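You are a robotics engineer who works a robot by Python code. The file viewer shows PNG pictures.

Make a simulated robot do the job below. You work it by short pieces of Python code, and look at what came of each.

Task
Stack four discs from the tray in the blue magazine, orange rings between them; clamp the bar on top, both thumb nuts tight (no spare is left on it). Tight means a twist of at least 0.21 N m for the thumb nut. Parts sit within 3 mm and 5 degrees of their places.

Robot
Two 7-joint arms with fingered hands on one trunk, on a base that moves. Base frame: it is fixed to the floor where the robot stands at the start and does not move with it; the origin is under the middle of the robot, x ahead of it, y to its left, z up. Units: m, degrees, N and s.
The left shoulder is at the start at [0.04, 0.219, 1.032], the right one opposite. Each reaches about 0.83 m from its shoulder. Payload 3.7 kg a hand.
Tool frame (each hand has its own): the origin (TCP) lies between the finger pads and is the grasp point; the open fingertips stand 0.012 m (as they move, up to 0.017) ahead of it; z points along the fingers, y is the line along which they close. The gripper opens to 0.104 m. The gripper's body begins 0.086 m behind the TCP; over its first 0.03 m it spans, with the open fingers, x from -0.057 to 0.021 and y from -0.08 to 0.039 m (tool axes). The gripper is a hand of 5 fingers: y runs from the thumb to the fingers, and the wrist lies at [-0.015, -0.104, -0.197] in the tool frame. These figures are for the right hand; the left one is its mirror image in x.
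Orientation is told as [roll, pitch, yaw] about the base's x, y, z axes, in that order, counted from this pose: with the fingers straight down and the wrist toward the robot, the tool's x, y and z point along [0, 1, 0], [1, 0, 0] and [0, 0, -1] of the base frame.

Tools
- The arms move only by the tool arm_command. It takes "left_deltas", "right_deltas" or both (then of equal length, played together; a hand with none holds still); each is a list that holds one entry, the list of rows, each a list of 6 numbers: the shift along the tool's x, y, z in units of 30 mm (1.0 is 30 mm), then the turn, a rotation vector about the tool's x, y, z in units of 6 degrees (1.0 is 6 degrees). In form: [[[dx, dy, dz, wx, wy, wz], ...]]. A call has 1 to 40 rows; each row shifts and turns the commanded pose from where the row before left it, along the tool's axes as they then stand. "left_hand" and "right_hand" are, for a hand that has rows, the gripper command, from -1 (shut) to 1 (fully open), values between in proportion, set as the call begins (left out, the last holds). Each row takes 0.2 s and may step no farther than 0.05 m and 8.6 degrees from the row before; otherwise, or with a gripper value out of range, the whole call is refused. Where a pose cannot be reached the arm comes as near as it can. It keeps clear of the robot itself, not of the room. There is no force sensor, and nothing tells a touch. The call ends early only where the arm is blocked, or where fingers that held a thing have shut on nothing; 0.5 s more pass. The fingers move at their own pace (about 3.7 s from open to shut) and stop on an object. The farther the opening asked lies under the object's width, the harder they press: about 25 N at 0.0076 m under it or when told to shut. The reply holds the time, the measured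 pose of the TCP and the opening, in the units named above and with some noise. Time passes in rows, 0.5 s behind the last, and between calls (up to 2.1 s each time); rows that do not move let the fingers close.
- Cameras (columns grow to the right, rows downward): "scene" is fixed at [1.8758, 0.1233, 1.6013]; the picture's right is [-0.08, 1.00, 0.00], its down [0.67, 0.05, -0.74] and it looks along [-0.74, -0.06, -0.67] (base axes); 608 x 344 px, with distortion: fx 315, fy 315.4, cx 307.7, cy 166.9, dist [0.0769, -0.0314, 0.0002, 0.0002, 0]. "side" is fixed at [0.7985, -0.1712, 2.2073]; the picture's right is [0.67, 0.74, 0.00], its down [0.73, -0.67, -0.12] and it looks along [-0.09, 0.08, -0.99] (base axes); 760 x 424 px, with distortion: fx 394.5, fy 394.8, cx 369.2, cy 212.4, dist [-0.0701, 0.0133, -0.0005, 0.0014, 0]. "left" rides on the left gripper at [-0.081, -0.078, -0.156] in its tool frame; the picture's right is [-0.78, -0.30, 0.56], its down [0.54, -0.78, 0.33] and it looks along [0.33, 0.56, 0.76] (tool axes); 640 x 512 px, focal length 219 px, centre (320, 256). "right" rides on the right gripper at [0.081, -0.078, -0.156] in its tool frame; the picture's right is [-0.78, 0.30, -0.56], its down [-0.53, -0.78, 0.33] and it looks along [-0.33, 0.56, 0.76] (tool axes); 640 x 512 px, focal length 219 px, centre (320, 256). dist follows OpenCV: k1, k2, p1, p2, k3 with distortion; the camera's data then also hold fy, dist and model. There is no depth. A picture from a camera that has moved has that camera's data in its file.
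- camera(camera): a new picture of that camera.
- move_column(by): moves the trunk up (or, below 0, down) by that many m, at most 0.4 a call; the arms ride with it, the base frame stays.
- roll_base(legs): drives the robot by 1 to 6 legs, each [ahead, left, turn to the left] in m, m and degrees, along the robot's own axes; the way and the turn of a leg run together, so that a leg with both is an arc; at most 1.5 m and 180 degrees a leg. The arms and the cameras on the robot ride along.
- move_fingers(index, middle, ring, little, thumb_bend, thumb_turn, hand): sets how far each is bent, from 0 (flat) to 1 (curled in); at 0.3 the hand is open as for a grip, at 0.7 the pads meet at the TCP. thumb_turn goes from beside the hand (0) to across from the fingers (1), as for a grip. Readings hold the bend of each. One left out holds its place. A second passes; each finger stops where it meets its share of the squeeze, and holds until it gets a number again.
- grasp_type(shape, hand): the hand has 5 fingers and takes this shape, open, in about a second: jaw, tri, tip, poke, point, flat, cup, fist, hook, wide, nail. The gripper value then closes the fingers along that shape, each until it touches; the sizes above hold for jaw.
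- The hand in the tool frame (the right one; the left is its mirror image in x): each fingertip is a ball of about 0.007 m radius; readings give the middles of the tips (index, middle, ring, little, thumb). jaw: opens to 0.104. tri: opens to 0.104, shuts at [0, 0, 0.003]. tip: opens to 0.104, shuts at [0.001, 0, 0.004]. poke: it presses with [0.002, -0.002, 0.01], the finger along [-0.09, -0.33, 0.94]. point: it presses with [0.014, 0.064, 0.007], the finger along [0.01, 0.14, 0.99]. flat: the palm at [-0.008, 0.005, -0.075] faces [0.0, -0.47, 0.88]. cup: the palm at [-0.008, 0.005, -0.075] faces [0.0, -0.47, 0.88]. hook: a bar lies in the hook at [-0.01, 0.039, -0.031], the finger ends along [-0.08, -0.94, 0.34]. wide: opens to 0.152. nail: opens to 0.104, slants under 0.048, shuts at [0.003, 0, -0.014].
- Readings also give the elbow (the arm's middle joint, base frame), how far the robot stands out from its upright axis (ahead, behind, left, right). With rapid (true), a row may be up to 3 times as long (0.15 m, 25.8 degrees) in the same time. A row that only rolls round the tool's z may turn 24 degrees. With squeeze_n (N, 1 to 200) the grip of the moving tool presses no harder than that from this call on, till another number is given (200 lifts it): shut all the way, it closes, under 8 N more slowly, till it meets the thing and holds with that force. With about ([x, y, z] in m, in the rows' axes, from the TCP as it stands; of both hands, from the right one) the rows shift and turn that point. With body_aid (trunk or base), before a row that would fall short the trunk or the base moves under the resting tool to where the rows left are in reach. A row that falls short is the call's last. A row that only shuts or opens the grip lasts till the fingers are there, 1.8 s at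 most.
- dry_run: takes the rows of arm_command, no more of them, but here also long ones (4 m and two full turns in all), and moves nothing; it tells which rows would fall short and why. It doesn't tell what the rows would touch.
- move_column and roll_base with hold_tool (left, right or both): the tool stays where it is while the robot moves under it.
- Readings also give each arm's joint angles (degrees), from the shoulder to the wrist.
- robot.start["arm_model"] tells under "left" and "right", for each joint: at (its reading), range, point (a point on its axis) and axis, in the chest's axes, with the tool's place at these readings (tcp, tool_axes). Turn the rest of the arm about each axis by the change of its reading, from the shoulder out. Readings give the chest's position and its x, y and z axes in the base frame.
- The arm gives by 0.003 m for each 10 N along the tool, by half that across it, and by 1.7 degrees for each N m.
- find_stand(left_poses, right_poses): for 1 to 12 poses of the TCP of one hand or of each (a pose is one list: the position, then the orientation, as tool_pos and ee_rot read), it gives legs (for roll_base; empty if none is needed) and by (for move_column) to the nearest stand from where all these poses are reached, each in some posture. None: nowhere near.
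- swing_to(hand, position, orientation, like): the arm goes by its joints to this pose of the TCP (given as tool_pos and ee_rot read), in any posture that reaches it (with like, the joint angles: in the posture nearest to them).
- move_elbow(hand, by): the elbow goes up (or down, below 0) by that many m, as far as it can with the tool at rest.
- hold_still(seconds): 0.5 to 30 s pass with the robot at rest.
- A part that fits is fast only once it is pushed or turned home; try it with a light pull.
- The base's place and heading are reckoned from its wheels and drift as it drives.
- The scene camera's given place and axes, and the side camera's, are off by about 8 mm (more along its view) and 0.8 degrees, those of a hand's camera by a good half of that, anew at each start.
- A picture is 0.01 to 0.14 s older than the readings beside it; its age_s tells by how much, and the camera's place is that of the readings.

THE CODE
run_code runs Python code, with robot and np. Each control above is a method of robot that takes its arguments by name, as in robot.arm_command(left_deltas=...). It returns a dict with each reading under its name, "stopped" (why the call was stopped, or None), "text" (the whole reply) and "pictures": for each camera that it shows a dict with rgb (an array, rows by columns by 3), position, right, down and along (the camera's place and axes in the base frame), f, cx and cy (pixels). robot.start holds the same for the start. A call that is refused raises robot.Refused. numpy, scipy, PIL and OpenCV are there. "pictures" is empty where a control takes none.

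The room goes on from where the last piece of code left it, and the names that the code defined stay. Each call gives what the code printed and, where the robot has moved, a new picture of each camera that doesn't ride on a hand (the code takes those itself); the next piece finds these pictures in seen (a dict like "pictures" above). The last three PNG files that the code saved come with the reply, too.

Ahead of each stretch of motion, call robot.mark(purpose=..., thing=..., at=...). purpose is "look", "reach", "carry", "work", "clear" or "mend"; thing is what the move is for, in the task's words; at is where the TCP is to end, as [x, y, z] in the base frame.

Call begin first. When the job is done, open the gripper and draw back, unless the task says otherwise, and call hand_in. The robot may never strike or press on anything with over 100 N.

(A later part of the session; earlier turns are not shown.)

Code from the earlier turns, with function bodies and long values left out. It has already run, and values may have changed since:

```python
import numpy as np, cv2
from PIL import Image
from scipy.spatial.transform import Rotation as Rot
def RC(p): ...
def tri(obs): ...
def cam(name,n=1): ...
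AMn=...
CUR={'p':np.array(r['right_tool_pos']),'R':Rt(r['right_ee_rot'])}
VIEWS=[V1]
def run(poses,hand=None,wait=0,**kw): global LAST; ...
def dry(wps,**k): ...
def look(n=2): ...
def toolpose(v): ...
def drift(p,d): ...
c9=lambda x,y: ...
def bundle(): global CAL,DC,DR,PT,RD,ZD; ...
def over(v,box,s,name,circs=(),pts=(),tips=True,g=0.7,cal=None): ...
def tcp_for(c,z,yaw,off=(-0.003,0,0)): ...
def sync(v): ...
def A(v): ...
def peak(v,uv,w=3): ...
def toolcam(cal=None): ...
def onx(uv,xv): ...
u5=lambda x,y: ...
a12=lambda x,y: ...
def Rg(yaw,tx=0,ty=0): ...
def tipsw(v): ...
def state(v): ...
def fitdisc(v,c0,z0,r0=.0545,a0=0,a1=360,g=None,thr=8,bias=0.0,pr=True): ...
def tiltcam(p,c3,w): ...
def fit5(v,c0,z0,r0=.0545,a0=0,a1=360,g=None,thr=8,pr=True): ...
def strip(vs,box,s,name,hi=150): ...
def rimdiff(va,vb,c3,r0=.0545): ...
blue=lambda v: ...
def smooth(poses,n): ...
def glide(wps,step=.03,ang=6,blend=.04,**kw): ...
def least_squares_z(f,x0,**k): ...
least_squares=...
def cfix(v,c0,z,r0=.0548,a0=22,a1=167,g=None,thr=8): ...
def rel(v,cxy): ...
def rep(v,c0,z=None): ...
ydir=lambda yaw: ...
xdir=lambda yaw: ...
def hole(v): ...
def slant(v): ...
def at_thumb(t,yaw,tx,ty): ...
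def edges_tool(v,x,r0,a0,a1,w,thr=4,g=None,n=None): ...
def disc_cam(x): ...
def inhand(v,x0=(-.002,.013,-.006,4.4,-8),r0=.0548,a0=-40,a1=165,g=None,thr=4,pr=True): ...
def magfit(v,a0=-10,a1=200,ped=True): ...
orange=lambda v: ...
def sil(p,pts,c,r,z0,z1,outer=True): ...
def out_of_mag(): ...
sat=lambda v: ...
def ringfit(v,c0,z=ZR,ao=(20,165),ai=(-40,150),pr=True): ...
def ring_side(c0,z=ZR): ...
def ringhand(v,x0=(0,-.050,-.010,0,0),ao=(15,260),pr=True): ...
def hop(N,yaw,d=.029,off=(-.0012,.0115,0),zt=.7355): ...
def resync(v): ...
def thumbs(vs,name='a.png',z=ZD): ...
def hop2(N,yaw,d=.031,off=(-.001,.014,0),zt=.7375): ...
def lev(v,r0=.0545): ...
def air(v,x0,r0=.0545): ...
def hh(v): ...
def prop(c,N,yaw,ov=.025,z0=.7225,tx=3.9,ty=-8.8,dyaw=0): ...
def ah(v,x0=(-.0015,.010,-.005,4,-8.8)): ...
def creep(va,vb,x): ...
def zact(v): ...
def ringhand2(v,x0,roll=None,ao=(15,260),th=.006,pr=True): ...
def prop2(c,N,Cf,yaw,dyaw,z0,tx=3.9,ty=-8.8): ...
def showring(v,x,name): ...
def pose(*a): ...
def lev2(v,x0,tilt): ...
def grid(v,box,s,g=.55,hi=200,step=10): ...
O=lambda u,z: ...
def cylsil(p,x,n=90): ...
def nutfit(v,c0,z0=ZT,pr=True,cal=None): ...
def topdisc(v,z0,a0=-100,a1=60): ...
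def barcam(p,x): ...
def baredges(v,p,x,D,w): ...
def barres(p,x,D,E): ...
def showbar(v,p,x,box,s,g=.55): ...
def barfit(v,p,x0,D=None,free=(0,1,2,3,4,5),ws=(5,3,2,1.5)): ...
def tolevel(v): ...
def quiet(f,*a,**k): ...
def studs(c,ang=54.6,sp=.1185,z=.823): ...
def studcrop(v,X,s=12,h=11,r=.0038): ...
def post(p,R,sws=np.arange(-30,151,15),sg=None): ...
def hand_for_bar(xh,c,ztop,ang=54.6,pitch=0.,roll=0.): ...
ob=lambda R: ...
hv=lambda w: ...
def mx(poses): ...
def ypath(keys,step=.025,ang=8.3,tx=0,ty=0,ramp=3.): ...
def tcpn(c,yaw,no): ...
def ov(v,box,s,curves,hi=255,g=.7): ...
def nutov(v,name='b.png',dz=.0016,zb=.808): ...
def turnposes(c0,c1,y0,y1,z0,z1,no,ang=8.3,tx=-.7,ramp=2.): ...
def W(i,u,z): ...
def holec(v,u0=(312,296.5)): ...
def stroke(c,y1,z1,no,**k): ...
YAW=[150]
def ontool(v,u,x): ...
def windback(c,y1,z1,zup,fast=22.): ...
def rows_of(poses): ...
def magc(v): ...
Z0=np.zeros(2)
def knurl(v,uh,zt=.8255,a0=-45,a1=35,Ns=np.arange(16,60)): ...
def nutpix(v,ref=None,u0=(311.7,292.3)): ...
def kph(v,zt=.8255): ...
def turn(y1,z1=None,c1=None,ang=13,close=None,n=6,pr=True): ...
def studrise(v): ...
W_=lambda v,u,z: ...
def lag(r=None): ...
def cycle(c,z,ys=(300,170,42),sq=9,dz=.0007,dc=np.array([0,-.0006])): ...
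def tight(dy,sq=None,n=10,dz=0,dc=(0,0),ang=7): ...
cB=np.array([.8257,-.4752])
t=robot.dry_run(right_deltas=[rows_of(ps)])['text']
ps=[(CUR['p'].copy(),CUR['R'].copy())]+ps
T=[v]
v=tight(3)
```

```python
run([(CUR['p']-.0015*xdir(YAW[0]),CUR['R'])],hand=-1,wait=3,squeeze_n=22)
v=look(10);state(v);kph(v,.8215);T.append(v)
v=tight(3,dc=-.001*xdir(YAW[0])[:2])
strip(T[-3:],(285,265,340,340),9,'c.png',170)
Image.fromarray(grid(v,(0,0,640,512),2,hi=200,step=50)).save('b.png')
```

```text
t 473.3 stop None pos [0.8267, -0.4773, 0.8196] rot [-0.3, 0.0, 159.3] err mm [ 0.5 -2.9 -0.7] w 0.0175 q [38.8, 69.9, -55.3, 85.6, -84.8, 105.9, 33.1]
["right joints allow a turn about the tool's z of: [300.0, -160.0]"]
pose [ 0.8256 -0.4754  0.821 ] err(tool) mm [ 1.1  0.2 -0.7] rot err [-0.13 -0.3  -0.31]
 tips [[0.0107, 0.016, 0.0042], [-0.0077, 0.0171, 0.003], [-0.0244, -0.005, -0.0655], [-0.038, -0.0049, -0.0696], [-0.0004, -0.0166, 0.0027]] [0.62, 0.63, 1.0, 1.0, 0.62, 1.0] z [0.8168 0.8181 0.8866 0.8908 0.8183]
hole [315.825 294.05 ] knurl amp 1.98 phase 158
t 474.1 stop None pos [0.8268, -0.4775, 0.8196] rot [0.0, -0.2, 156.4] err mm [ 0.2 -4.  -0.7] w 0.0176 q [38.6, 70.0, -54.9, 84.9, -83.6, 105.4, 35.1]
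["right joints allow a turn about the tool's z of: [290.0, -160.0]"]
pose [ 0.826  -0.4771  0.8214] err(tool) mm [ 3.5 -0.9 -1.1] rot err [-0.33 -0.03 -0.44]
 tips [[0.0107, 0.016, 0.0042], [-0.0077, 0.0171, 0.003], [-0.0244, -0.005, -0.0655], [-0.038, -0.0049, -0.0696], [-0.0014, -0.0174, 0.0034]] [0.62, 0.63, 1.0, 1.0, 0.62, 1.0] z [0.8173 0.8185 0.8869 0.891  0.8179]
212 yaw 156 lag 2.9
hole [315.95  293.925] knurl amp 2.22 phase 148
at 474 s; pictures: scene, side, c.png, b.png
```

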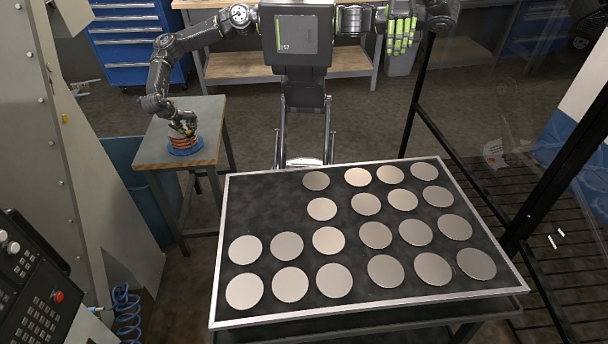

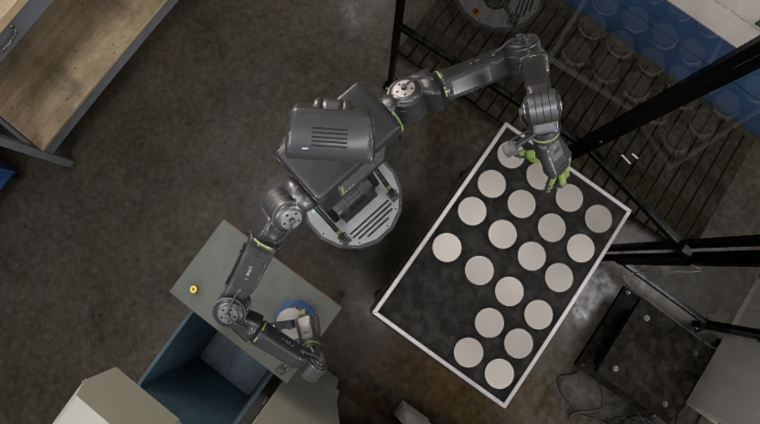

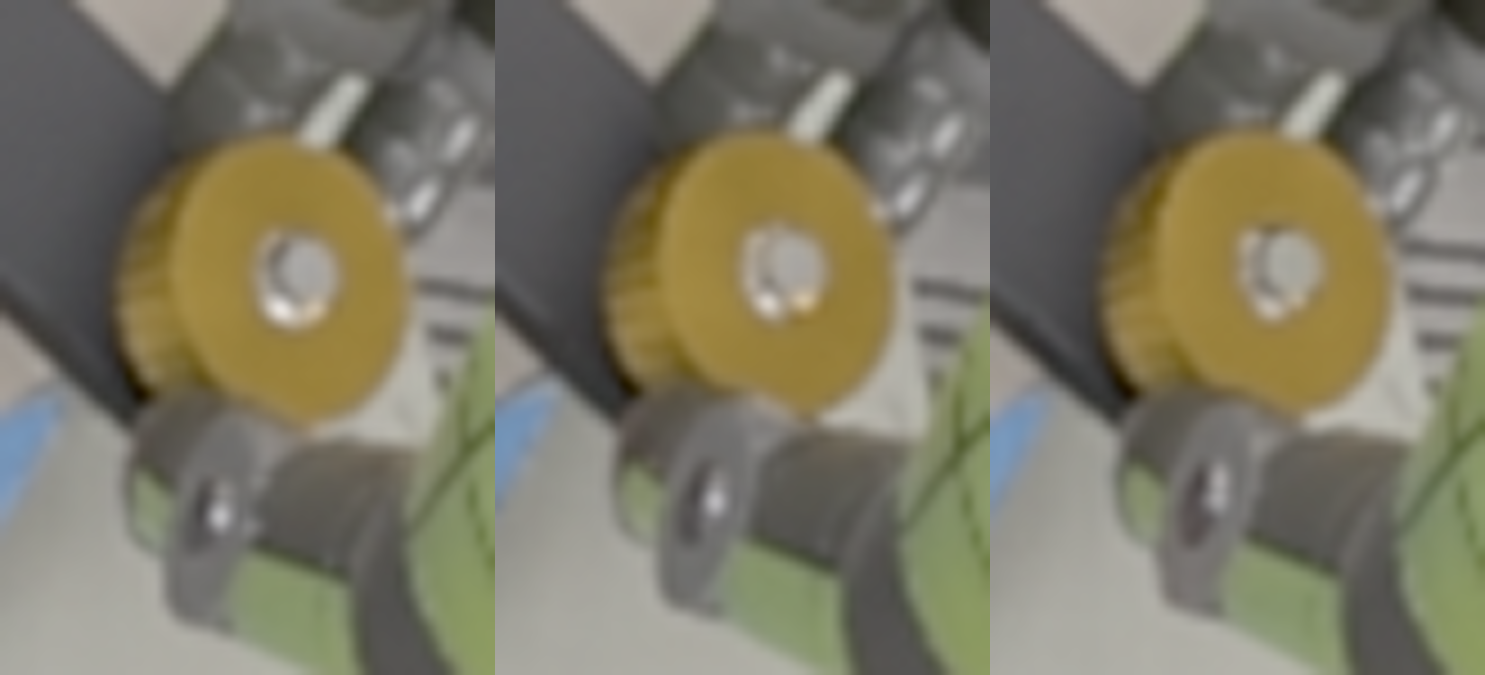

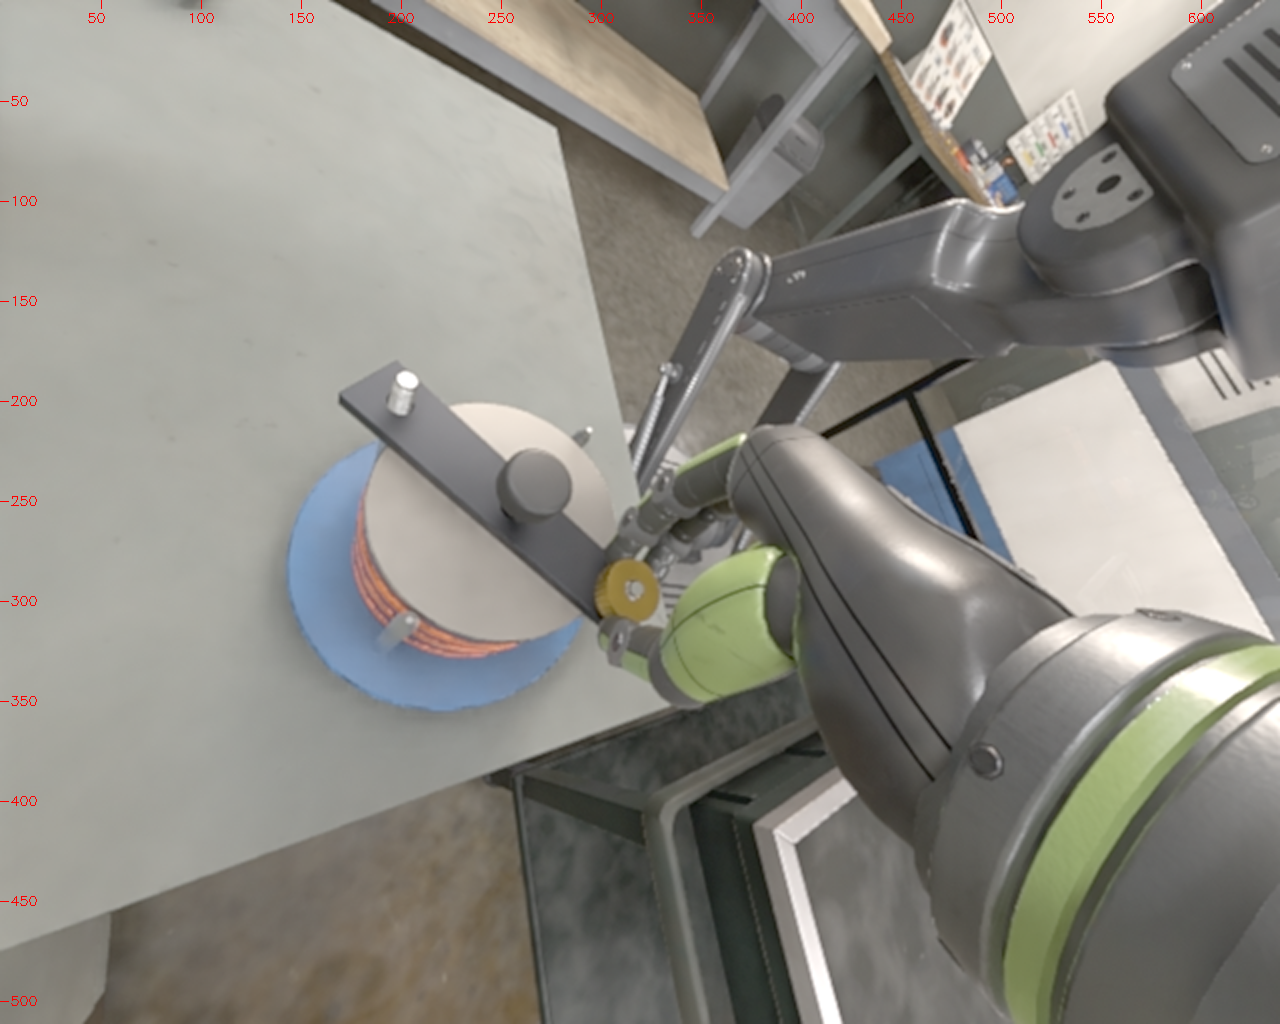

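```python
HM=np.zeros((512,640),np.uint8);cv2.fillPoly(HM,[np.array([(290,335),(292,275),(320,235),(370,203),(410,205),(540,295),(640,305),(640,512),(455,512),(448,430),(395,360),(330,365)])],1)
def relrot(va,vb,excl=None):
    """true turn of the hand from view a to view b minus the commanded one (tool axes, deg), and the same for the TCP (mm)"""
    pa=A(va);Pa,Ra=toolpose(va);Rc,C=RC(pa);M=Rc@Ra;c=Ra.T@(C-Pa)   # cam<-tool
    K=np.array([[pa['f'],0,pa['cx']],[0,pa['f'],pa['cy']],[0,0,1.]]);Ki=np.linalg.inv(K)
    dR=va['cmd'][1].T@vb['cmd'][1];dp=va['cmd'][1].T@(vb['cmd'][0]-va['cmd'][0])
    H=K@M@dR.T@M.T@Ki
    def prep(w):
        g=np.log(w['rgb'].mean(2)+10).astype(np.float32);return np.clip(128+300*(g-cv2.GaussianBlur(g,(0,0),8)),0,255).astype(np.uint8)
    ga=prep(va);gb=cv2.warpPerspective(prep(vb),H,(640,512),flags=cv2.WARP_INVERSE_MAP|cv2.INTER_CUBIC)
    ok=cv2.warpPerspective(1-HM,H,(640,512),flags=cv2.WARP_INVERSE_MAP|cv2.INTER_NEAREST)*(1-HM)
    if excl is not None: cv2.fillPoly(ok,[np.array(excl)],0)
    ok=cv2.erode(ok,np.ones((21,21)),borderValue=0)
    u=cv2.goodFeaturesToTrack(ga,700,.004,6,mask=ok);lk=dict(winSize=(15,15),maxLevel=3,criteria=(3,50,.001))
    u2,st,_=cv2.calcOpticalFlowPyrLK(ga,gb,u,None,**lk);u3,s2,_=cv2.calcOpticalFlowPyrLK(gb,ga,u2,None,**lk)
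    k=(st[:,0]>0)&(np.linalg.norm(u3-u,axis=2)[:,0]<.15);u=u[k,0];u2=cv2.perspectiveTransform(u2[k],H)[:,0]
    da=np.c_[u,np.ones(len(u))]@Ki.T@M;da/=np.linalg.norm(da,axis=1)[:,None]
    w0=np.maximum(da[:,2]/C[2],.4)
    ua,ub=nutpix(va),nutpix(vb);Xn=Ra.T@(W_(va,ua,.8215)-Pa)
    def pj(D):
        q=D@M.T@K.T;return q[:,:2]/q[:,2:]
    def res(x):
        Rr=dR@Rot.from_rotvec(np.radians(x[:3])).as_matrix();t=dp+x[3:]*1e-3+Rr@c-c
        f=lambda w:pj((da-w[:,None]*t)@Rr)
        e=u2-f(w0);J=f(w0+1)-f(w0);lam=(.1/.5)**2;dw=(e*J).sum(1)/((J*J).sum(1)+lam)
        return np.r_[((e-dw[:,None]*J)/.1).ravel(),dw/.5,np.repeat((pj(((Xn-c-t)@Rr)[None])[0]-ub)/1.5,60),np.repeat(x[5]/3,10)]
    s=least_squares(res,np.zeros(6),loss='cauchy');return s.x,len(u),np.median(np.abs(s.fun[:2*len(u)]))*.1
EX=[(305,240),(355,120),(480,90),(545,50),(600,0),(640,0),(640,200),(420,190),(400,215)]
tot=np.zeros(6)
for i in range(207,212):
    x,n,e=relrot(VIEWS[i],VIEWS[i+1],EX);tot+=x;print(i+1,x.round(2),n,round(e,2),'sum',tot.round(2))
tot=np.zeros(6)
for i in range(202,205):
    x,n,e=relrot(VIEWS[i],VIEWS[i+1]);tot+=x;print(i+1,x.round(2),n,round(e,2),'sum',tot.round(2))
```

```text
208 [-0.12  0.09  0.19  2.48 -0.87  0.99] 505 0.03 sum [-0.12  0.09  0.19  2.48 -0.87  0.99]
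209 [-0.3   0.08 -0.5   1.72  1.06  0.07] 330 0.09 sum [-0.42  0.16 -0.31  4.2   0.19  1.06]
210 [ 0.31 -0.03  0.06  1.08  1.39  0.29] 373 0.06 sum [-0.11  0.14 -0.25  5.27  1.58  1.35]
211 [-0.04 -0.   -0.06 -1.01 -0.97 -0.16] 575 0.06 sum [-0.16  0.13 -0.31  4.26  0.6   1.19]
212 [-0.33  0.29 -0.14  2.03  0.75  0.03] 329 0.07 sum [-0.48  0.42 -0.45  6.29  1.36  1.22]
203 [-0.18 -0.23 -0.64 -1.78  0.2  -0.55] 430 0.08 sum [-0.18 -0.23 -0.64 -1.78  0.2  -0.55]
204 [ 0.25 -0.28  0.51 -0.88  0.01 -0.42] 408 0.08 sum [ 0.07 -0.51 -0.13 -2.65  0.2  -0.97]
205 [ 0.1  -0.05 -0.78  0.16  0.06  0.01] 458 0.05 sum [ 0.17 -0.56 -0.9  -2.5   0.26 -0.95]
at 474 s; pictures: none, as the robot has not moved
```

```python
def shift(va,vb,box,m=5):
    x0,y0,x1,y1=box;f=lambda w,m:cv2.resize(np.log(w['rgb'][y0-m:y1+m,x0-m:x1+m]+10).astype(np.float32),None,fx=10,fy=10,interpolation=cv2.INTER_CUBIC)
    r=cv2.matchTemplate(f(vb,m),f(va,0),cv2.TM_CCOEFF_NORMED);y,x=np.unravel_index(r.argmax(),r.shape);return np.array([x,y])/10-m
v=tight(4,dc=-.0007*xdir(YAW[0])[:2])
v=tight(4,dc=-.0005*xdir(YAW[0])[:2])
for i in range(208,len(VIEWS)): print(i,'thumb',shift(VIEWS[208],VIEWS[i],(299,318,322,338)),'index',shift(VIEWS[208],VIEWS[i],(312,252,326,270)),'nut',nutpix(VIEWS[i]))
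strip(T[-3:],(285,265,340,340),9,'c.png',170)
```

```text
t 474.8 stop None pos [0.8265, -0.4776, 0.8195] rot [0.2, 0.1, 152.6] err mm [-0.4 -4.8 -0.8] w 0.0179 q [37.9, 70.6, -54.4, 84.6, -82.0, 103.9, 37.9]
["right joints allow a turn about the tool's z of: [290.0, -160.0]"]
pose [ 0.8261 -0.4756  0.8202] err(tool) mm [ 2.8 -0.6  0.2] rot err [ 0.03  0.08 -0.42]
 tips [[0.0099, 0.0161, 0.0039], [-0.0077, 0.0171, 0.003], [-0.0244, -0.005, -0.0655], [-0.038, -0.0049, -0.0696], [-0.0014, -0.0174, 0.0034]] [0.62, 0.63, 1.0, 1.0, 0.62, 1.0] z [0.8163 0.8171 0.8856 0.8897 0.8168]
213 yaw 152 lag 2.5
hole [316.075 294.05 ] knurl amp 2.8 phase -106
t 475.6 stop None pos [0.8281, -0.4713, 0.8196] rot [-0.2, -0.2, 148.6] err mm [ 1.   1.1 -0.7] w 0.0171 q [37.3, 70.9, -53.8, 84.1, -79.9, 102.4, 40.3]
["right joints allow a turn about the tool's z of: [280.0, -170.0]"]
pose [ 0.8282 -0.4717  0.8206] err(tool) mm [-1.1 -0.5 -0.3] rot err [-0.15 -0.36 -0.58]
 tips [[0.0091, 0.0181, 0.0039], [-0.01, 0.0124, 0.0022], [-0.0244, -0.005, -0.0655], [-0.038, -0.0049, -0.0696], [0.0026, -0.0172, 0.0028]] [0.61, 0.68, 1.0, 1.0, 0.62, 1.0] z [0.8167 0.8185 0.8862 0.8904 0.8177]
214 yaw 148 lag -3.0
hole [312.2   291.925] knurl amp 3.1 phase 12
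208 thumb [0. 0.] index [0. 0.] nut [315.7   293.925]
209 thumb [ 1.  -0.2] index [-0.5  1. ] nut [316.2 294.3]
210 thumb [1.3 0.1] index [-0.6  0.5] nut [316.825 294.8  ]
211 thumb [ 1. -1.] index [-1.4  0.7] nut [315.825 294.05 ]
212 thumb [ 1.8 -0.9] index [-1.4  0.7] nut [315.95  293.925]
213 thumb [ 1.6 -0.7] index [-0.9  0.8] nut [316.075 294.05 ]
214 thumb [-1.2 -2.3] index [0.1 0.5] nut [312.2   291.925]
at 476 s; pictures: scene, side, c.png
```

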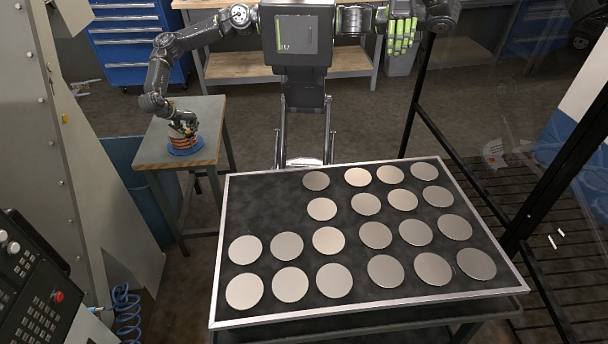

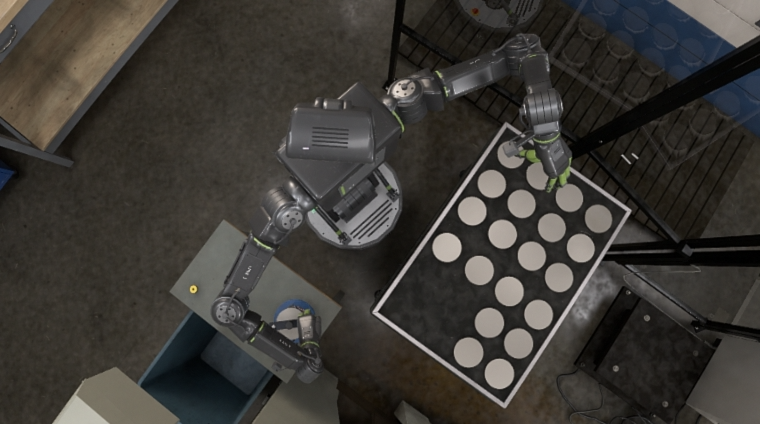

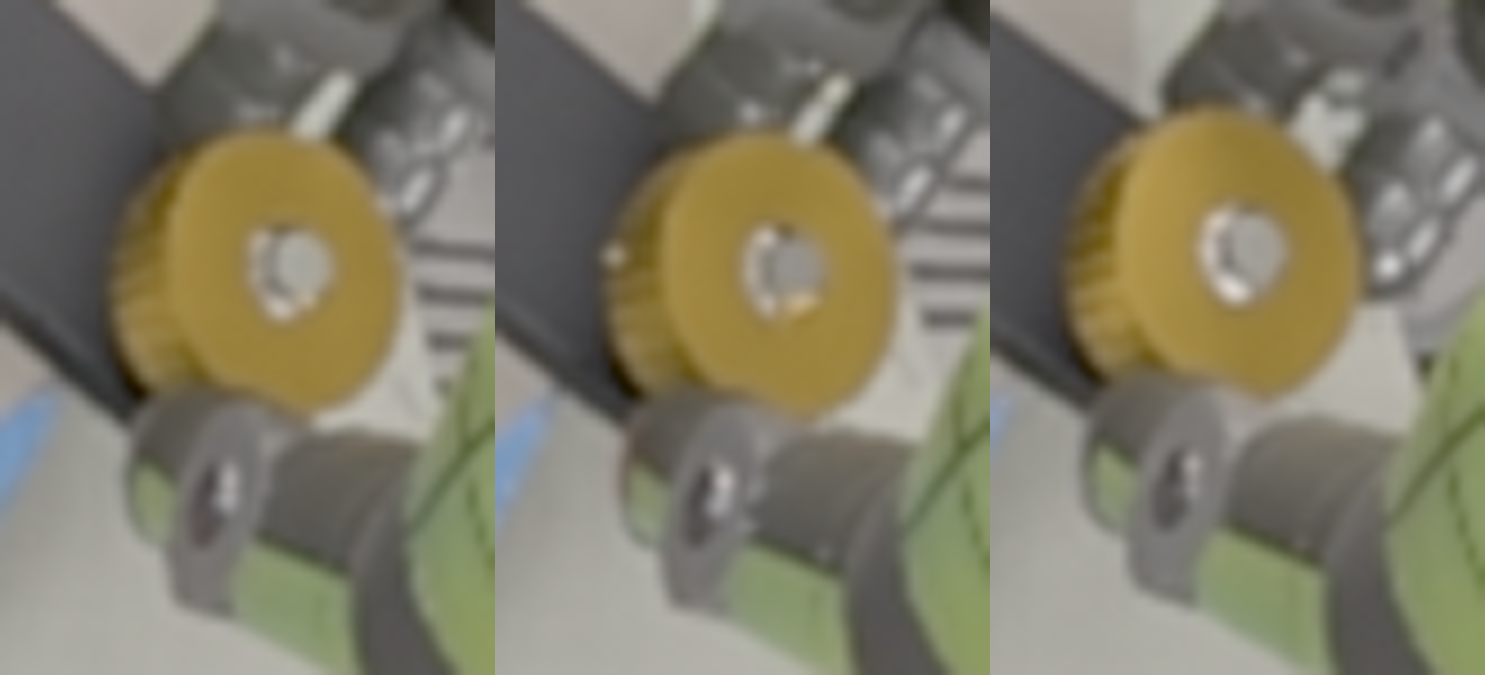

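```python
def rep(i=-1): print('     thumb',shift(VIEWS[208],VIEWS[i],(299,318,322,338),8),'index',shift(VIEWS[208],VIEWS[i],(312,252,326,270)))
v=tight(4,sq=25,dc=.0012*xdir(YAW[0])[:2]);rep()
v=tight(4,dc=.0012*xdir(YAW[0])[:2]);rep()
v=tight(4);rep()
strip(T[-3:],(285,265,340,340),9,'c.png',170)
```

```text
t 476.6 stop None pos [0.8287, -0.4718, 0.8204] rot [-0.3, 0.1, 144.4] err mm [2.2 1.6 0.1] w 0.0169 q [36.5, 71.8, -53.2, 83.8, -78.0, 100.6, 42.7]
["right joints allow a turn about the tool's z of: [280.0, -170.0]"]
pose [ 0.8283 -0.4714  0.8209] err(tool) mm [-2.7 -0.4 -0.5] rot err [ 0.18 -0.43 -0.39]
 tips [[0.0091, 0.0181, 0.0039], [-0.0091, 0.0126, 0.0027], [-0.0244, -0.005, -0.0655], [-0.038, -0.0049, -0.0696], [0.0007, -0.0176, 0.003]] [0.61, 0.67, 1.0, 1.0, 0.62, 1.0] z [0.8168 0.8182 0.8866 0.8908 0.8179]
215 yaw 144 lag -0.7
hole [312.2 291.8] knurl amp 2.61 phase 8
     thumb [ 0. -2.] index [-0.7  0.6]
t 477.5 stop None pos [0.8291, -0.4726, 0.8198] rot [-0.4, 0.0, 140.4] err mm [ 3.3  1.8 -0.5] w 0.0165 q [35.6, 72.5, -52.7, 83.3, -76.1, 98.9, 45.0]
["right joints allow a turn about the tool's z of: [280.0, -180.0]"]
pose [ 0.8291 -0.4722  0.8197] err(tool) mm [-3.8 -1.2  0.6] rot err [-0.03 -0.4  -0.4 ]
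 tips [[0.0087, 0.0164, 0.0038], [-0.0091, 0.0126, 0.0027], [-0.0244, -0.005, -0.0655], [-0.038, -0.0049, -0.0696], [-0.001, -0.017, 0.0029]] [0.62, 0.66, 1.0, 1.0, 0.62, 1.0] z [0.8159 0.8171 0.8854 0.8896 0.8168]
216 yaw 140 lag 0.8
hole [313.075 292.175] knurl amp 0.57 phase -17
     thumb [ 1.5 -1.4] index [-0.3  0. ]
t 478.3 stop None pos [0.8278, -0.4743, 0.8193] rot [-0.2, -0.1, 136.3] err mm [ 2.   0.1 -1. ] w 0.0165 q [34.8, 73.3, -52.3, 83.0, -74.2, 97.2, 47.3]
["right joints allow a turn about the tool's z of: [270.0, -180.0]"]
pose [ 0.8273 -0.4742  0.821 ] err(tool) mm [-1.2 -1.  -0.7] rot err [-0.09 -0.44 -0.22]
 tips [[0.0101, 0.0167, 0.0032], [-0.0094, 0.0143, 0.0029], [-0.0244, -0.005, -0.0655], [-0.038, -0.0049, -0.0696], [-0.0023, -0.0169, 0.0019]] [0.62, 0.66, 1.0, 1.0, 0.62, 1.0] z [0.8178 0.8182 0.8867 0.8909 0.8191]
217 yaw 136 lag 2.6
hole [313.325 292.8  ] knurl amp 1.76 phase 27
     thumb [ 2.6 -0.8] index [-0.5  0. ]
at 478 s; pictures: scene, side, c.png
```

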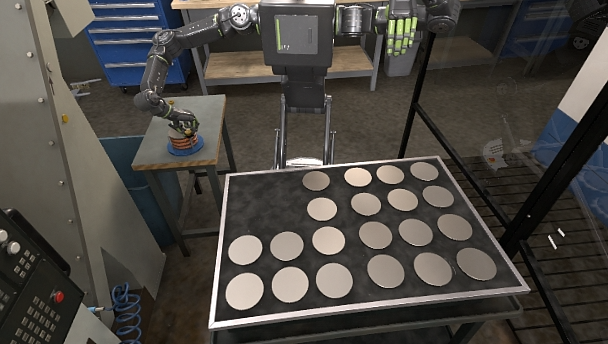

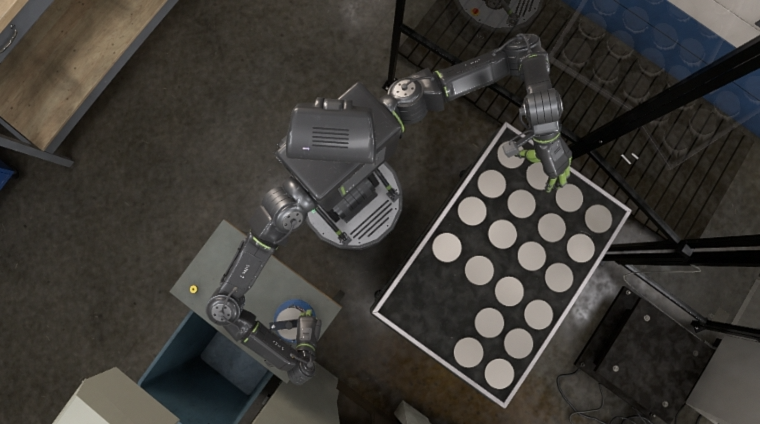

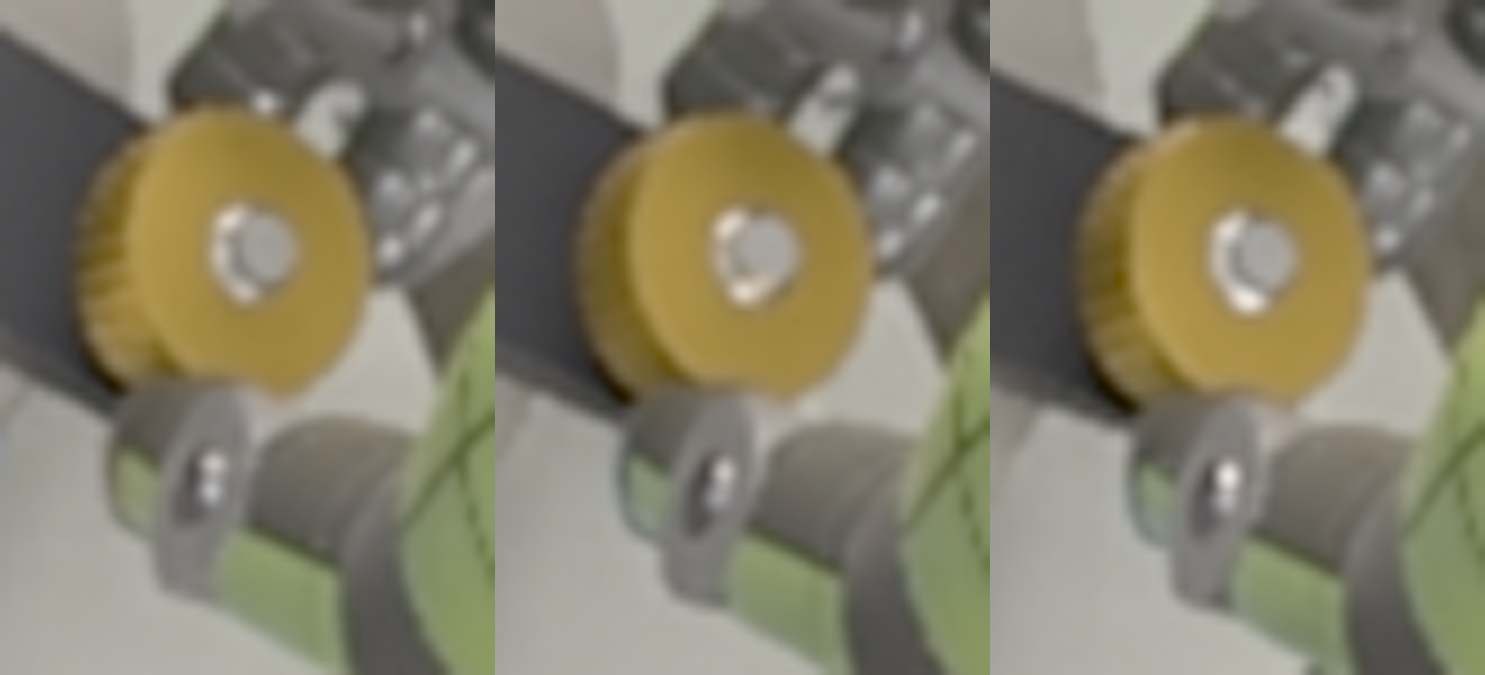

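```python
for k in range(3):
    v=tight(4);rep()
    if lag()<0: break
strip(T[-3:],(285,265,340,340),9,'c.png',170)
```

```text
t 479.2 stop None pos [0.8276, -0.4742, 0.8192] rot [-0.3, 0.1, 132.4] err mm [ 1.8  0.2 -1.1] w 0.0164 q [33.8, 74.3, -51.9, 83.1, -72.4, 95.0, 49.7]
["right joints allow a turn about the tool's z of: [270.0, -180.0]"]
pose [ 0.8279 -0.4744  0.8212] err(tool) mm [-1.5 -1.5 -0.9] rot err [ 0.09 -0.44 -0.31]
 tips [[0.0101, 0.0167, 0.0032], [-0.0094, 0.0143, 0.0029], [-0.0244, -0.005, -0.0655], [-0.038, -0.0049, -0.0696], [-0.002, -0.0165, 0.0024]] [0.62, 0.66, 1.0, 1.0, 0.62, 1.0] z [0.8179 0.8184 0.8869 0.8911 0.8188]
218 yaw 132 lag 2.3
hole [313.45 293.05] knurl amp 0.82 phase 34
     thumb [ 3.1 -0.5] index [-0.7  0.9]
t 480.1 stop None pos [0.8284, -0.4732, 0.8206] rot [-0.3, 0.0, 128.7] err mm [2.6 1.2 0.3] w 0.0164 q [33.1, 74.9, -51.6, 82.9, -70.6, 93.3, 51.9]
["right joints allow a turn about the tool's z of: [260.0, -190.0]"]
pose [ 0.8291 -0.4733  0.8212] err(tool) mm [-3.3 -1.2 -0.8] rot err [-0.04 -0.42 -0.67]
 tips [[0.011, 0.0158, 0.0039], [-0.0091, 0.0123, 0.0029], [-0.0244, -0.005, -0.0655], [-0.038, -0.0049, -0.0696], [-0.0017, -0.0157, 0.002]] [0.62, 0.66, 1.0, 1.0, 0.62, 1.0] z [0.8172 0.8183 0.8868 0.891  0.8192]
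219 yaw 128 lag 2.6
hole [312.575 292.3  ] knurl amp 0.15 phase -11
     thumb [ 3.2 -0.8] index [-2.3  0.1]
t 481.0 stop None pos [0.8293, -0.4741, 0.8208] rot [-0.4, -0.1, 124.4] err mm [3.5 0.3 0.5] w 0.0163 q [31.9, 76.1, -51.2, 83.0, -68.6, 91.0, 54.0]
["right joints allow a turn about the tool's z of: [260.0, -190.0]"]
pose [ 0.8272 -0.4753  0.8208] err(tool) mm [-0.6 -1.6 -0.5] rot err [-0.09 -0.41 -0.39]
 tips [[0.0094, 0.0171, 0.0042], [-0.0101, 0.0133, 0.0029], [-0.0244, -0.005, -0.0655], [-0.038, -0.0049, -0.0696], [0.0036, -0.0172, 0.0031]] [0.62, 0.66, 1.0, 1.0, 0.61, 0.99] z [0.8166 0.818  0.8865 0.8907 0.8177]
220 yaw 124 lag -4.0
hole [313.2   291.925] knurl amp 1.21 phase -16
     thumb [-1.6 -3. ] index [-3.4 -0.7]
at 481 s; pictures: scene, side, c.png
```

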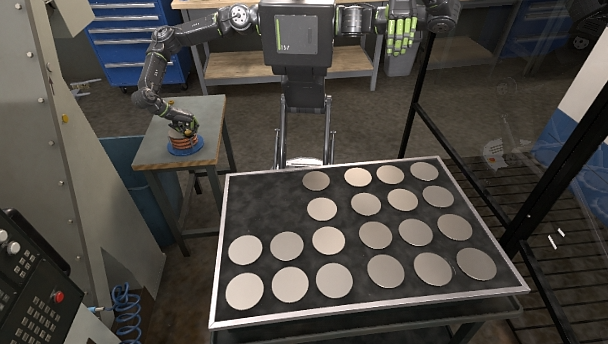

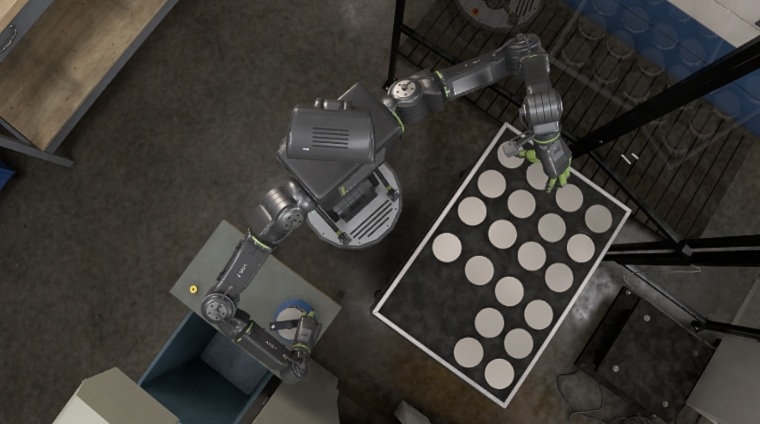

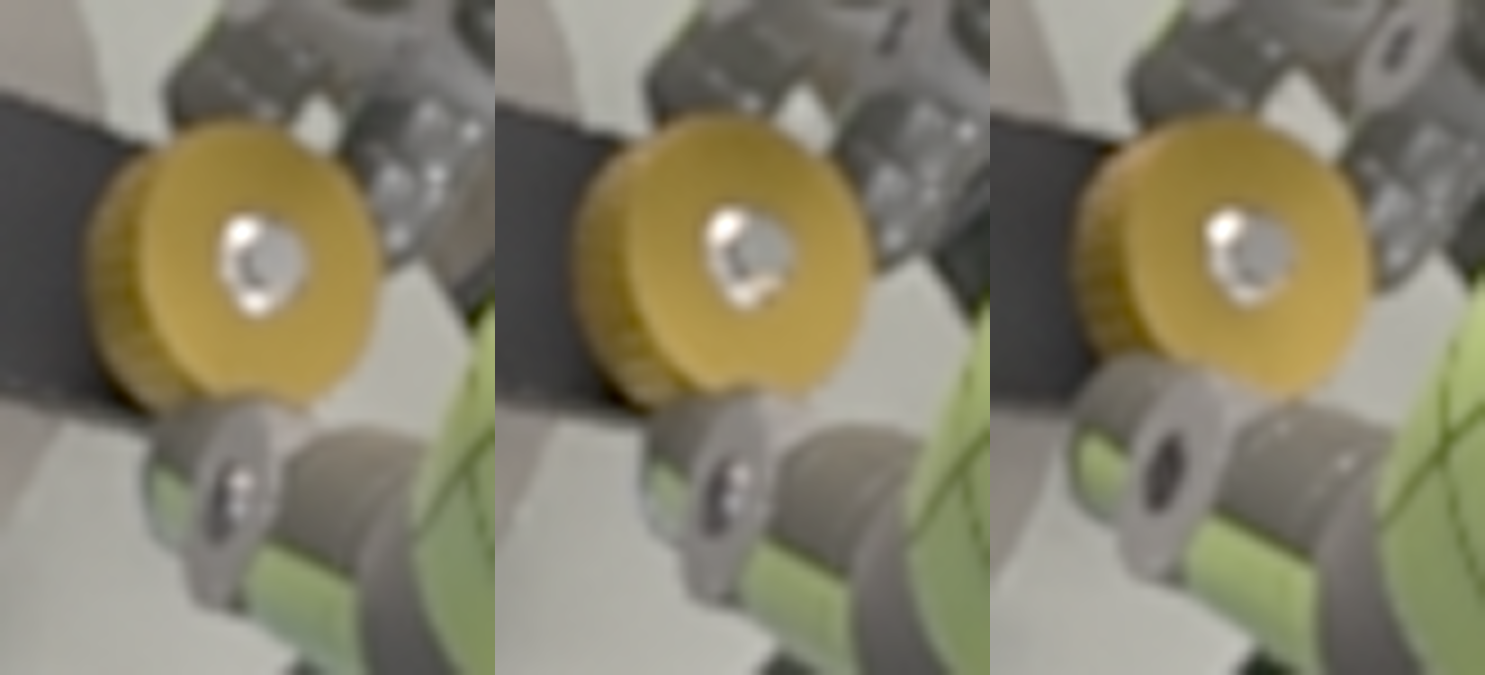

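```python
robot.mark(purpose="clear",thing="thumb nut",at=[0.825,-0.476,0.87])
run([],hand=hv(.042),wait=1)
v=look(10);state(v);print(len(VIEWS)-1);kph(v,.8215);rep()
print(relrot(VIEWS[-2],VIEWS[-1]))
magfit(v,ped=False)
vs_=cam('scene',2);vd_=cam('side',2)
Image.fromarray(np.hstack([grid(vs_,(0,0,200,170),4,hi=230,step=20),grid(vd_,(40,254,240,424),4,hi=230,step=20)])).save('a.png')
Image.fromarray(grid(v,(60,160,400,480),3,hi=200,step=20)).save('b.png')
Image.fromarray(grid(VIEWS[160],(0,0,640,512),2,hi=200,step=50)).save('c.png')
```

```text
t 482.2 stop None pos [0.8262, -0.4735, 0.8198] rot [-0.2, -0.2, 124.1] err mm [ 0.4  0.9 -0.5] w 0.043 q [31.8, 76.2, -51.3, 82.9, -68.5, 90.8, 54.3]
["right joints allow a turn about the tool's z of: [260.0, -190.0]"]
pose [ 0.8252 -0.4745  0.82  ] err(tool) mm [0.5 0.2 0.3] rot err [-0.25 -0.26 -0.18]
 tips [[0.0088, 0.0281, 0.0039], [-0.0088, 0.0281, 0.0041], [-0.0248, -0.0068, -0.0593], [-0.0379, -0.0078, -0.0646], [0.001, -0.0282, 0.0034]] [0.54, 0.54, 0.98, 0.98, 0.53, 1.0] z [0.8162 0.8161 0.8794 0.8847 0.8165]
221
hole [314.95  294.925] knurl amp 1.27 phase 55
     thumb [-4.  8.] index [ 2.7 -5. ]
(array([-0.1189,  0.3148,  0.2811,  0.4793, -0.0762,  0.2758]), 592, np.float64(0.13688233954230128))
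mag [ 0.7905 -0.523 ] 0.0788 44 0.17 rel [ 55.9 -20.7]
at 482 s; pictures: scene, side, a.png, b.png, c.png
```

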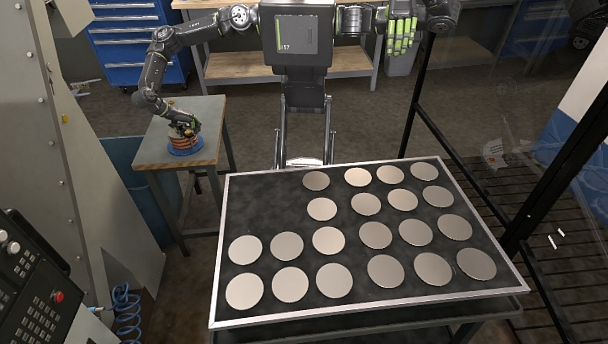

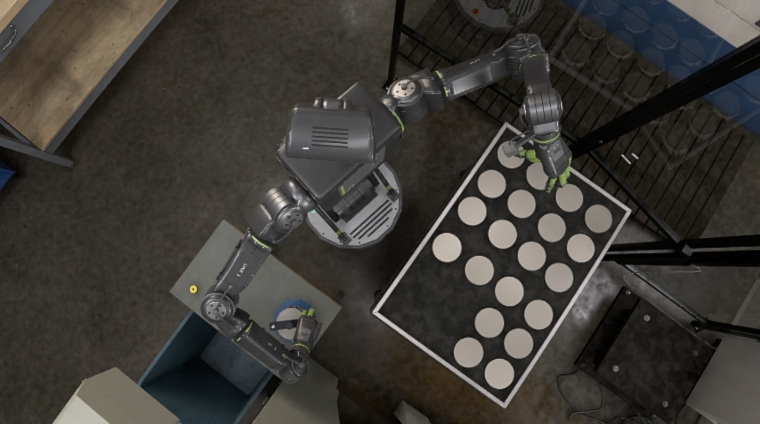

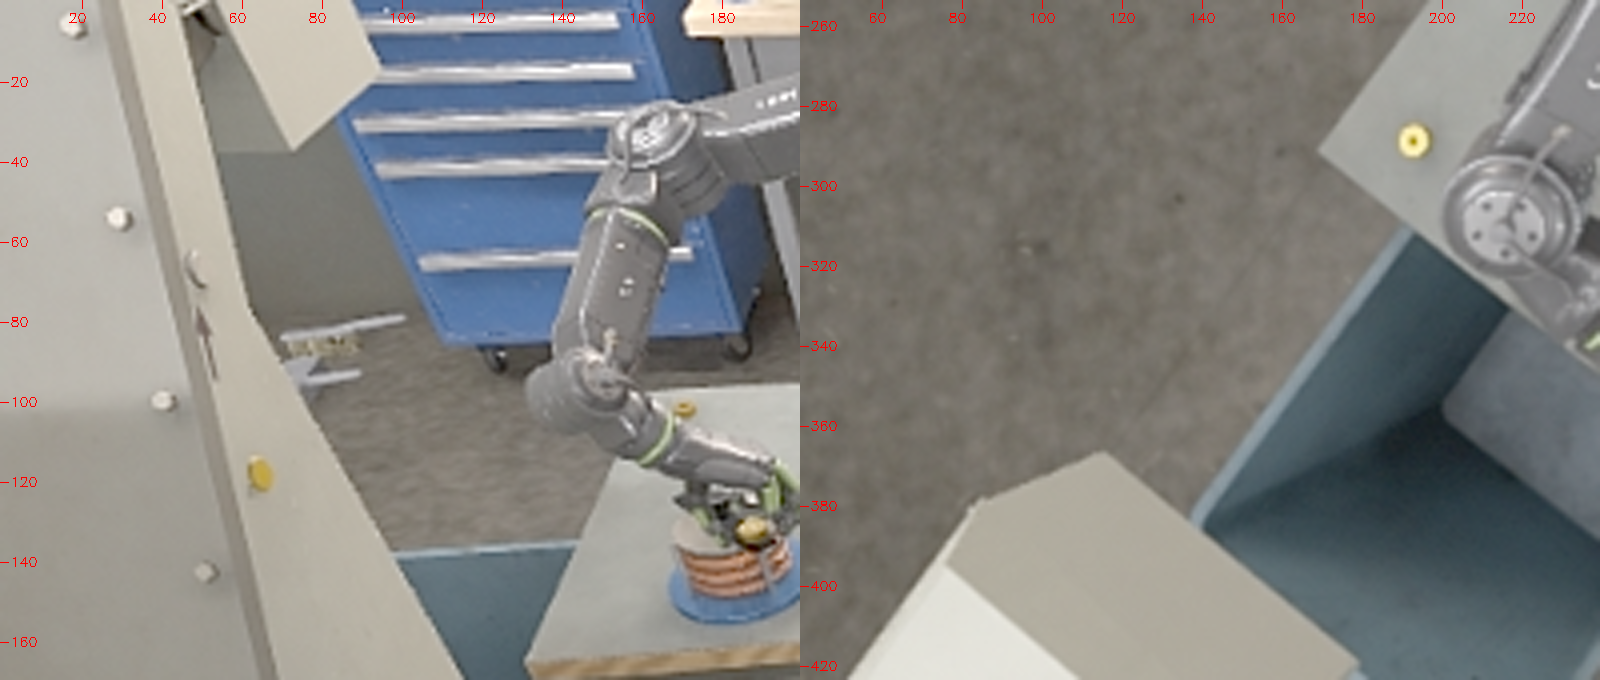

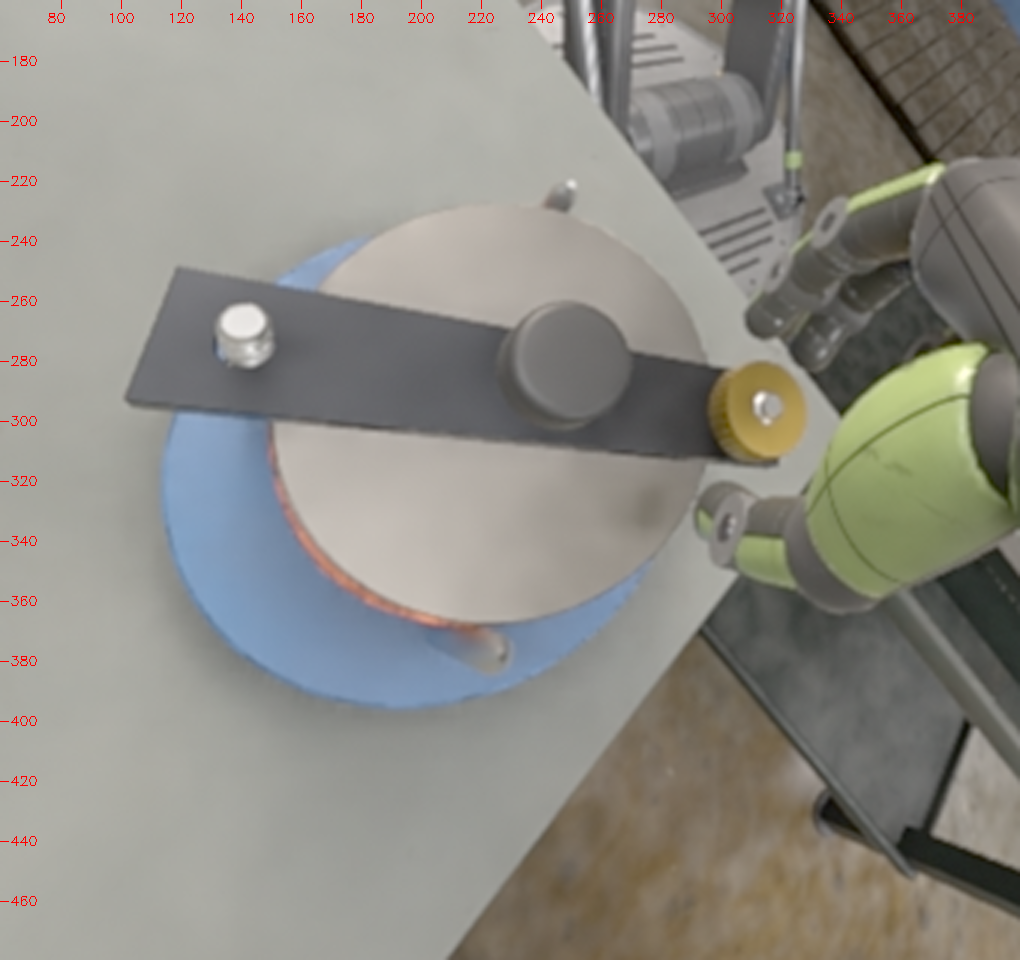

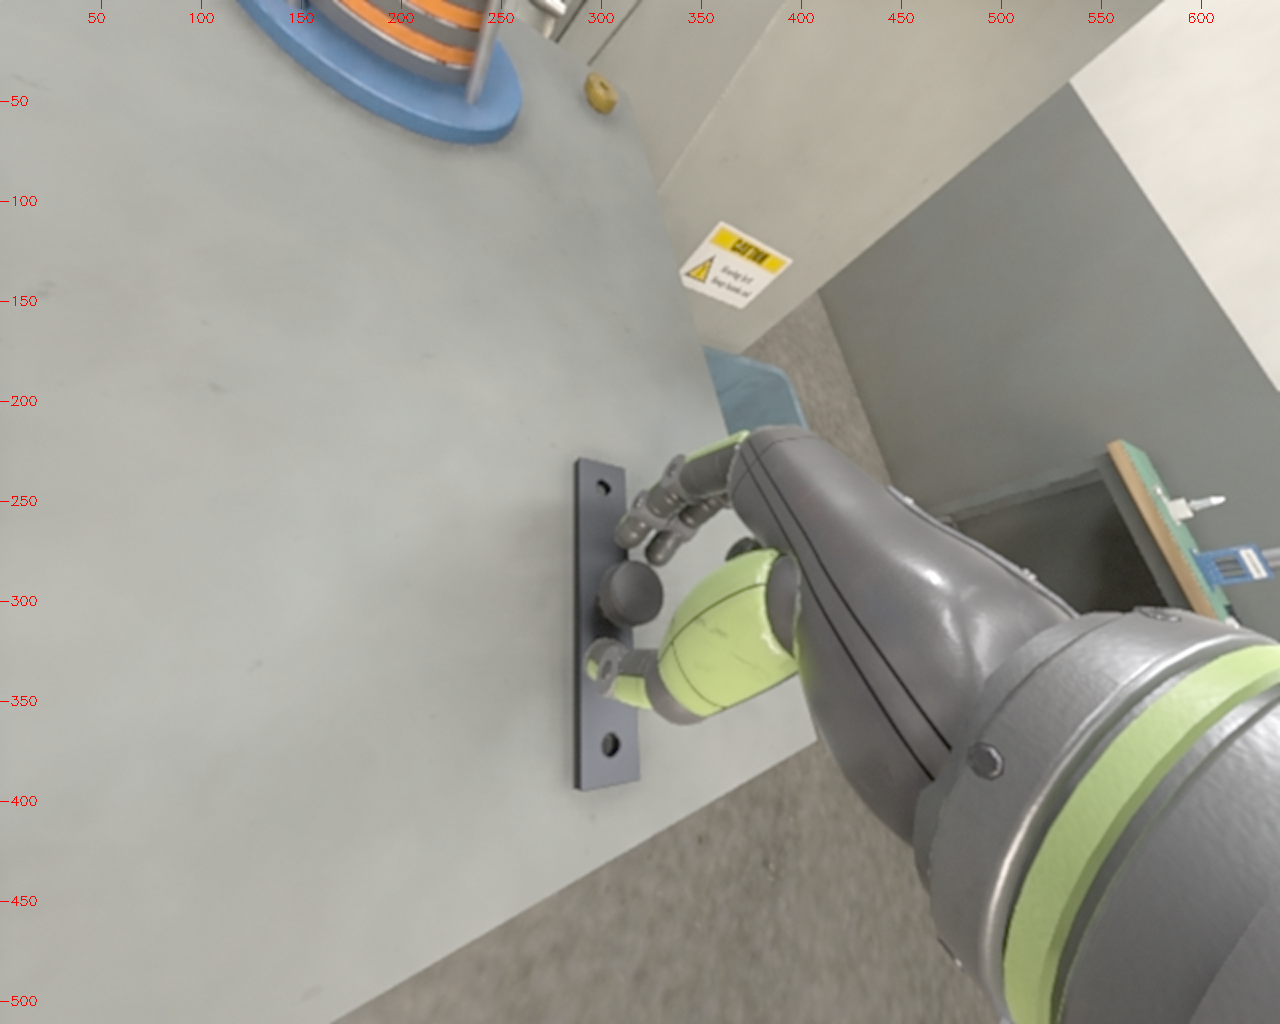

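```python
m=AMn['right'];a7=m['R'].T@m['ax'][6];p7=m['R'].T@(m['pt'][6]-m['tcp']);print('q7 axis',a7,'nearest',p7-a7*(p7@a7))
print(relrot(VIEWS[220],VIEWS[221],[(200,0),(640,0),(640,60),(350,130),(335,240),(290,260)]))
for ud in((115.5,366),(179,420)): print(tri([(A(vs_),np.array((94.5,18))),(A(vd_),np.array(ud))]))
print('side nut1',W_(vd_,(192.8,288.8),.733))
p0=CUR['p']
ps=ypath([(*p0,124),(p0[0]-.004,p0[1]-.002,.872,116),(.70,-.56,.875,60),(.53,-.68,.83,-8),(.450,-.733,.772,-28)],step=.035)
print(len(ps),mx(ps));print(robot.dry_run(right_deltas=[rows_of(ps)])['text'])
for p_,R_ in ps[::4]: print(p_,[(round(a[0]),a[3][3:].round()) for a in post(p_,R_,[120],1)])
```

```text
q7 axis [0.0001 0.6019 0.7986] nearest [-0.015   0.0281 -0.0212]
(array([-0.1321,  0.314 ,  0.3019,  0.4447, -0.0607,  0.2568]), 470, np.float64(0.15460931674822845))
(array([ 0.5731, -0.8479,  1.1726]), [array([0.5, 0.1]), array([-0.3,  0.6])])
(array([ 0.7759, -0.7279,  1.2492]), [array([-10.5,  -3.4]), array([  6.2, -12.5])])
side nut1 [ 0.4522 -0.7298  0.733 ]
27 (np.float64(27.757349971843446), np.float64(7.767643302))
every row is in reach
right fingertips at the last pose, as now bent (base frame): [[0.479, -0.739, 0.766], [0.471, -0.755, 0.766], [0.433, -0.753, 0.829], [0.426, -0.763, 0.834], [0.425, -0.719, 0.767]]
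[ 0.8257 -0.4744  0.8276] [(13, array([ 84., -50.,  77.,  47.]))]
[ 0.8012 -0.4897  0.8737] [(43, array([ 92., -43.,  72.,  60.]))]
[ 0.737  -0.5342  0.8749] [(39, array([ 96., -41.,  64.,  69.]))]
[ 0.6727 -0.5792  0.8734] [(24, array([ 96., -39.,  58.,  77.]))]
[ 0.6101 -0.6238  0.8594] [(13, array([ 93., -37.,  50.,  85.]))]
[ 0.5417 -0.672   0.8346] [(6, array([ 85., -36.,  42.,  93.]))]
[ 0.466  -0.7226  0.7854] [(5, array([ 67., -32.,  39.,  95.]))]
at 482 s; pictures: scene, side
```

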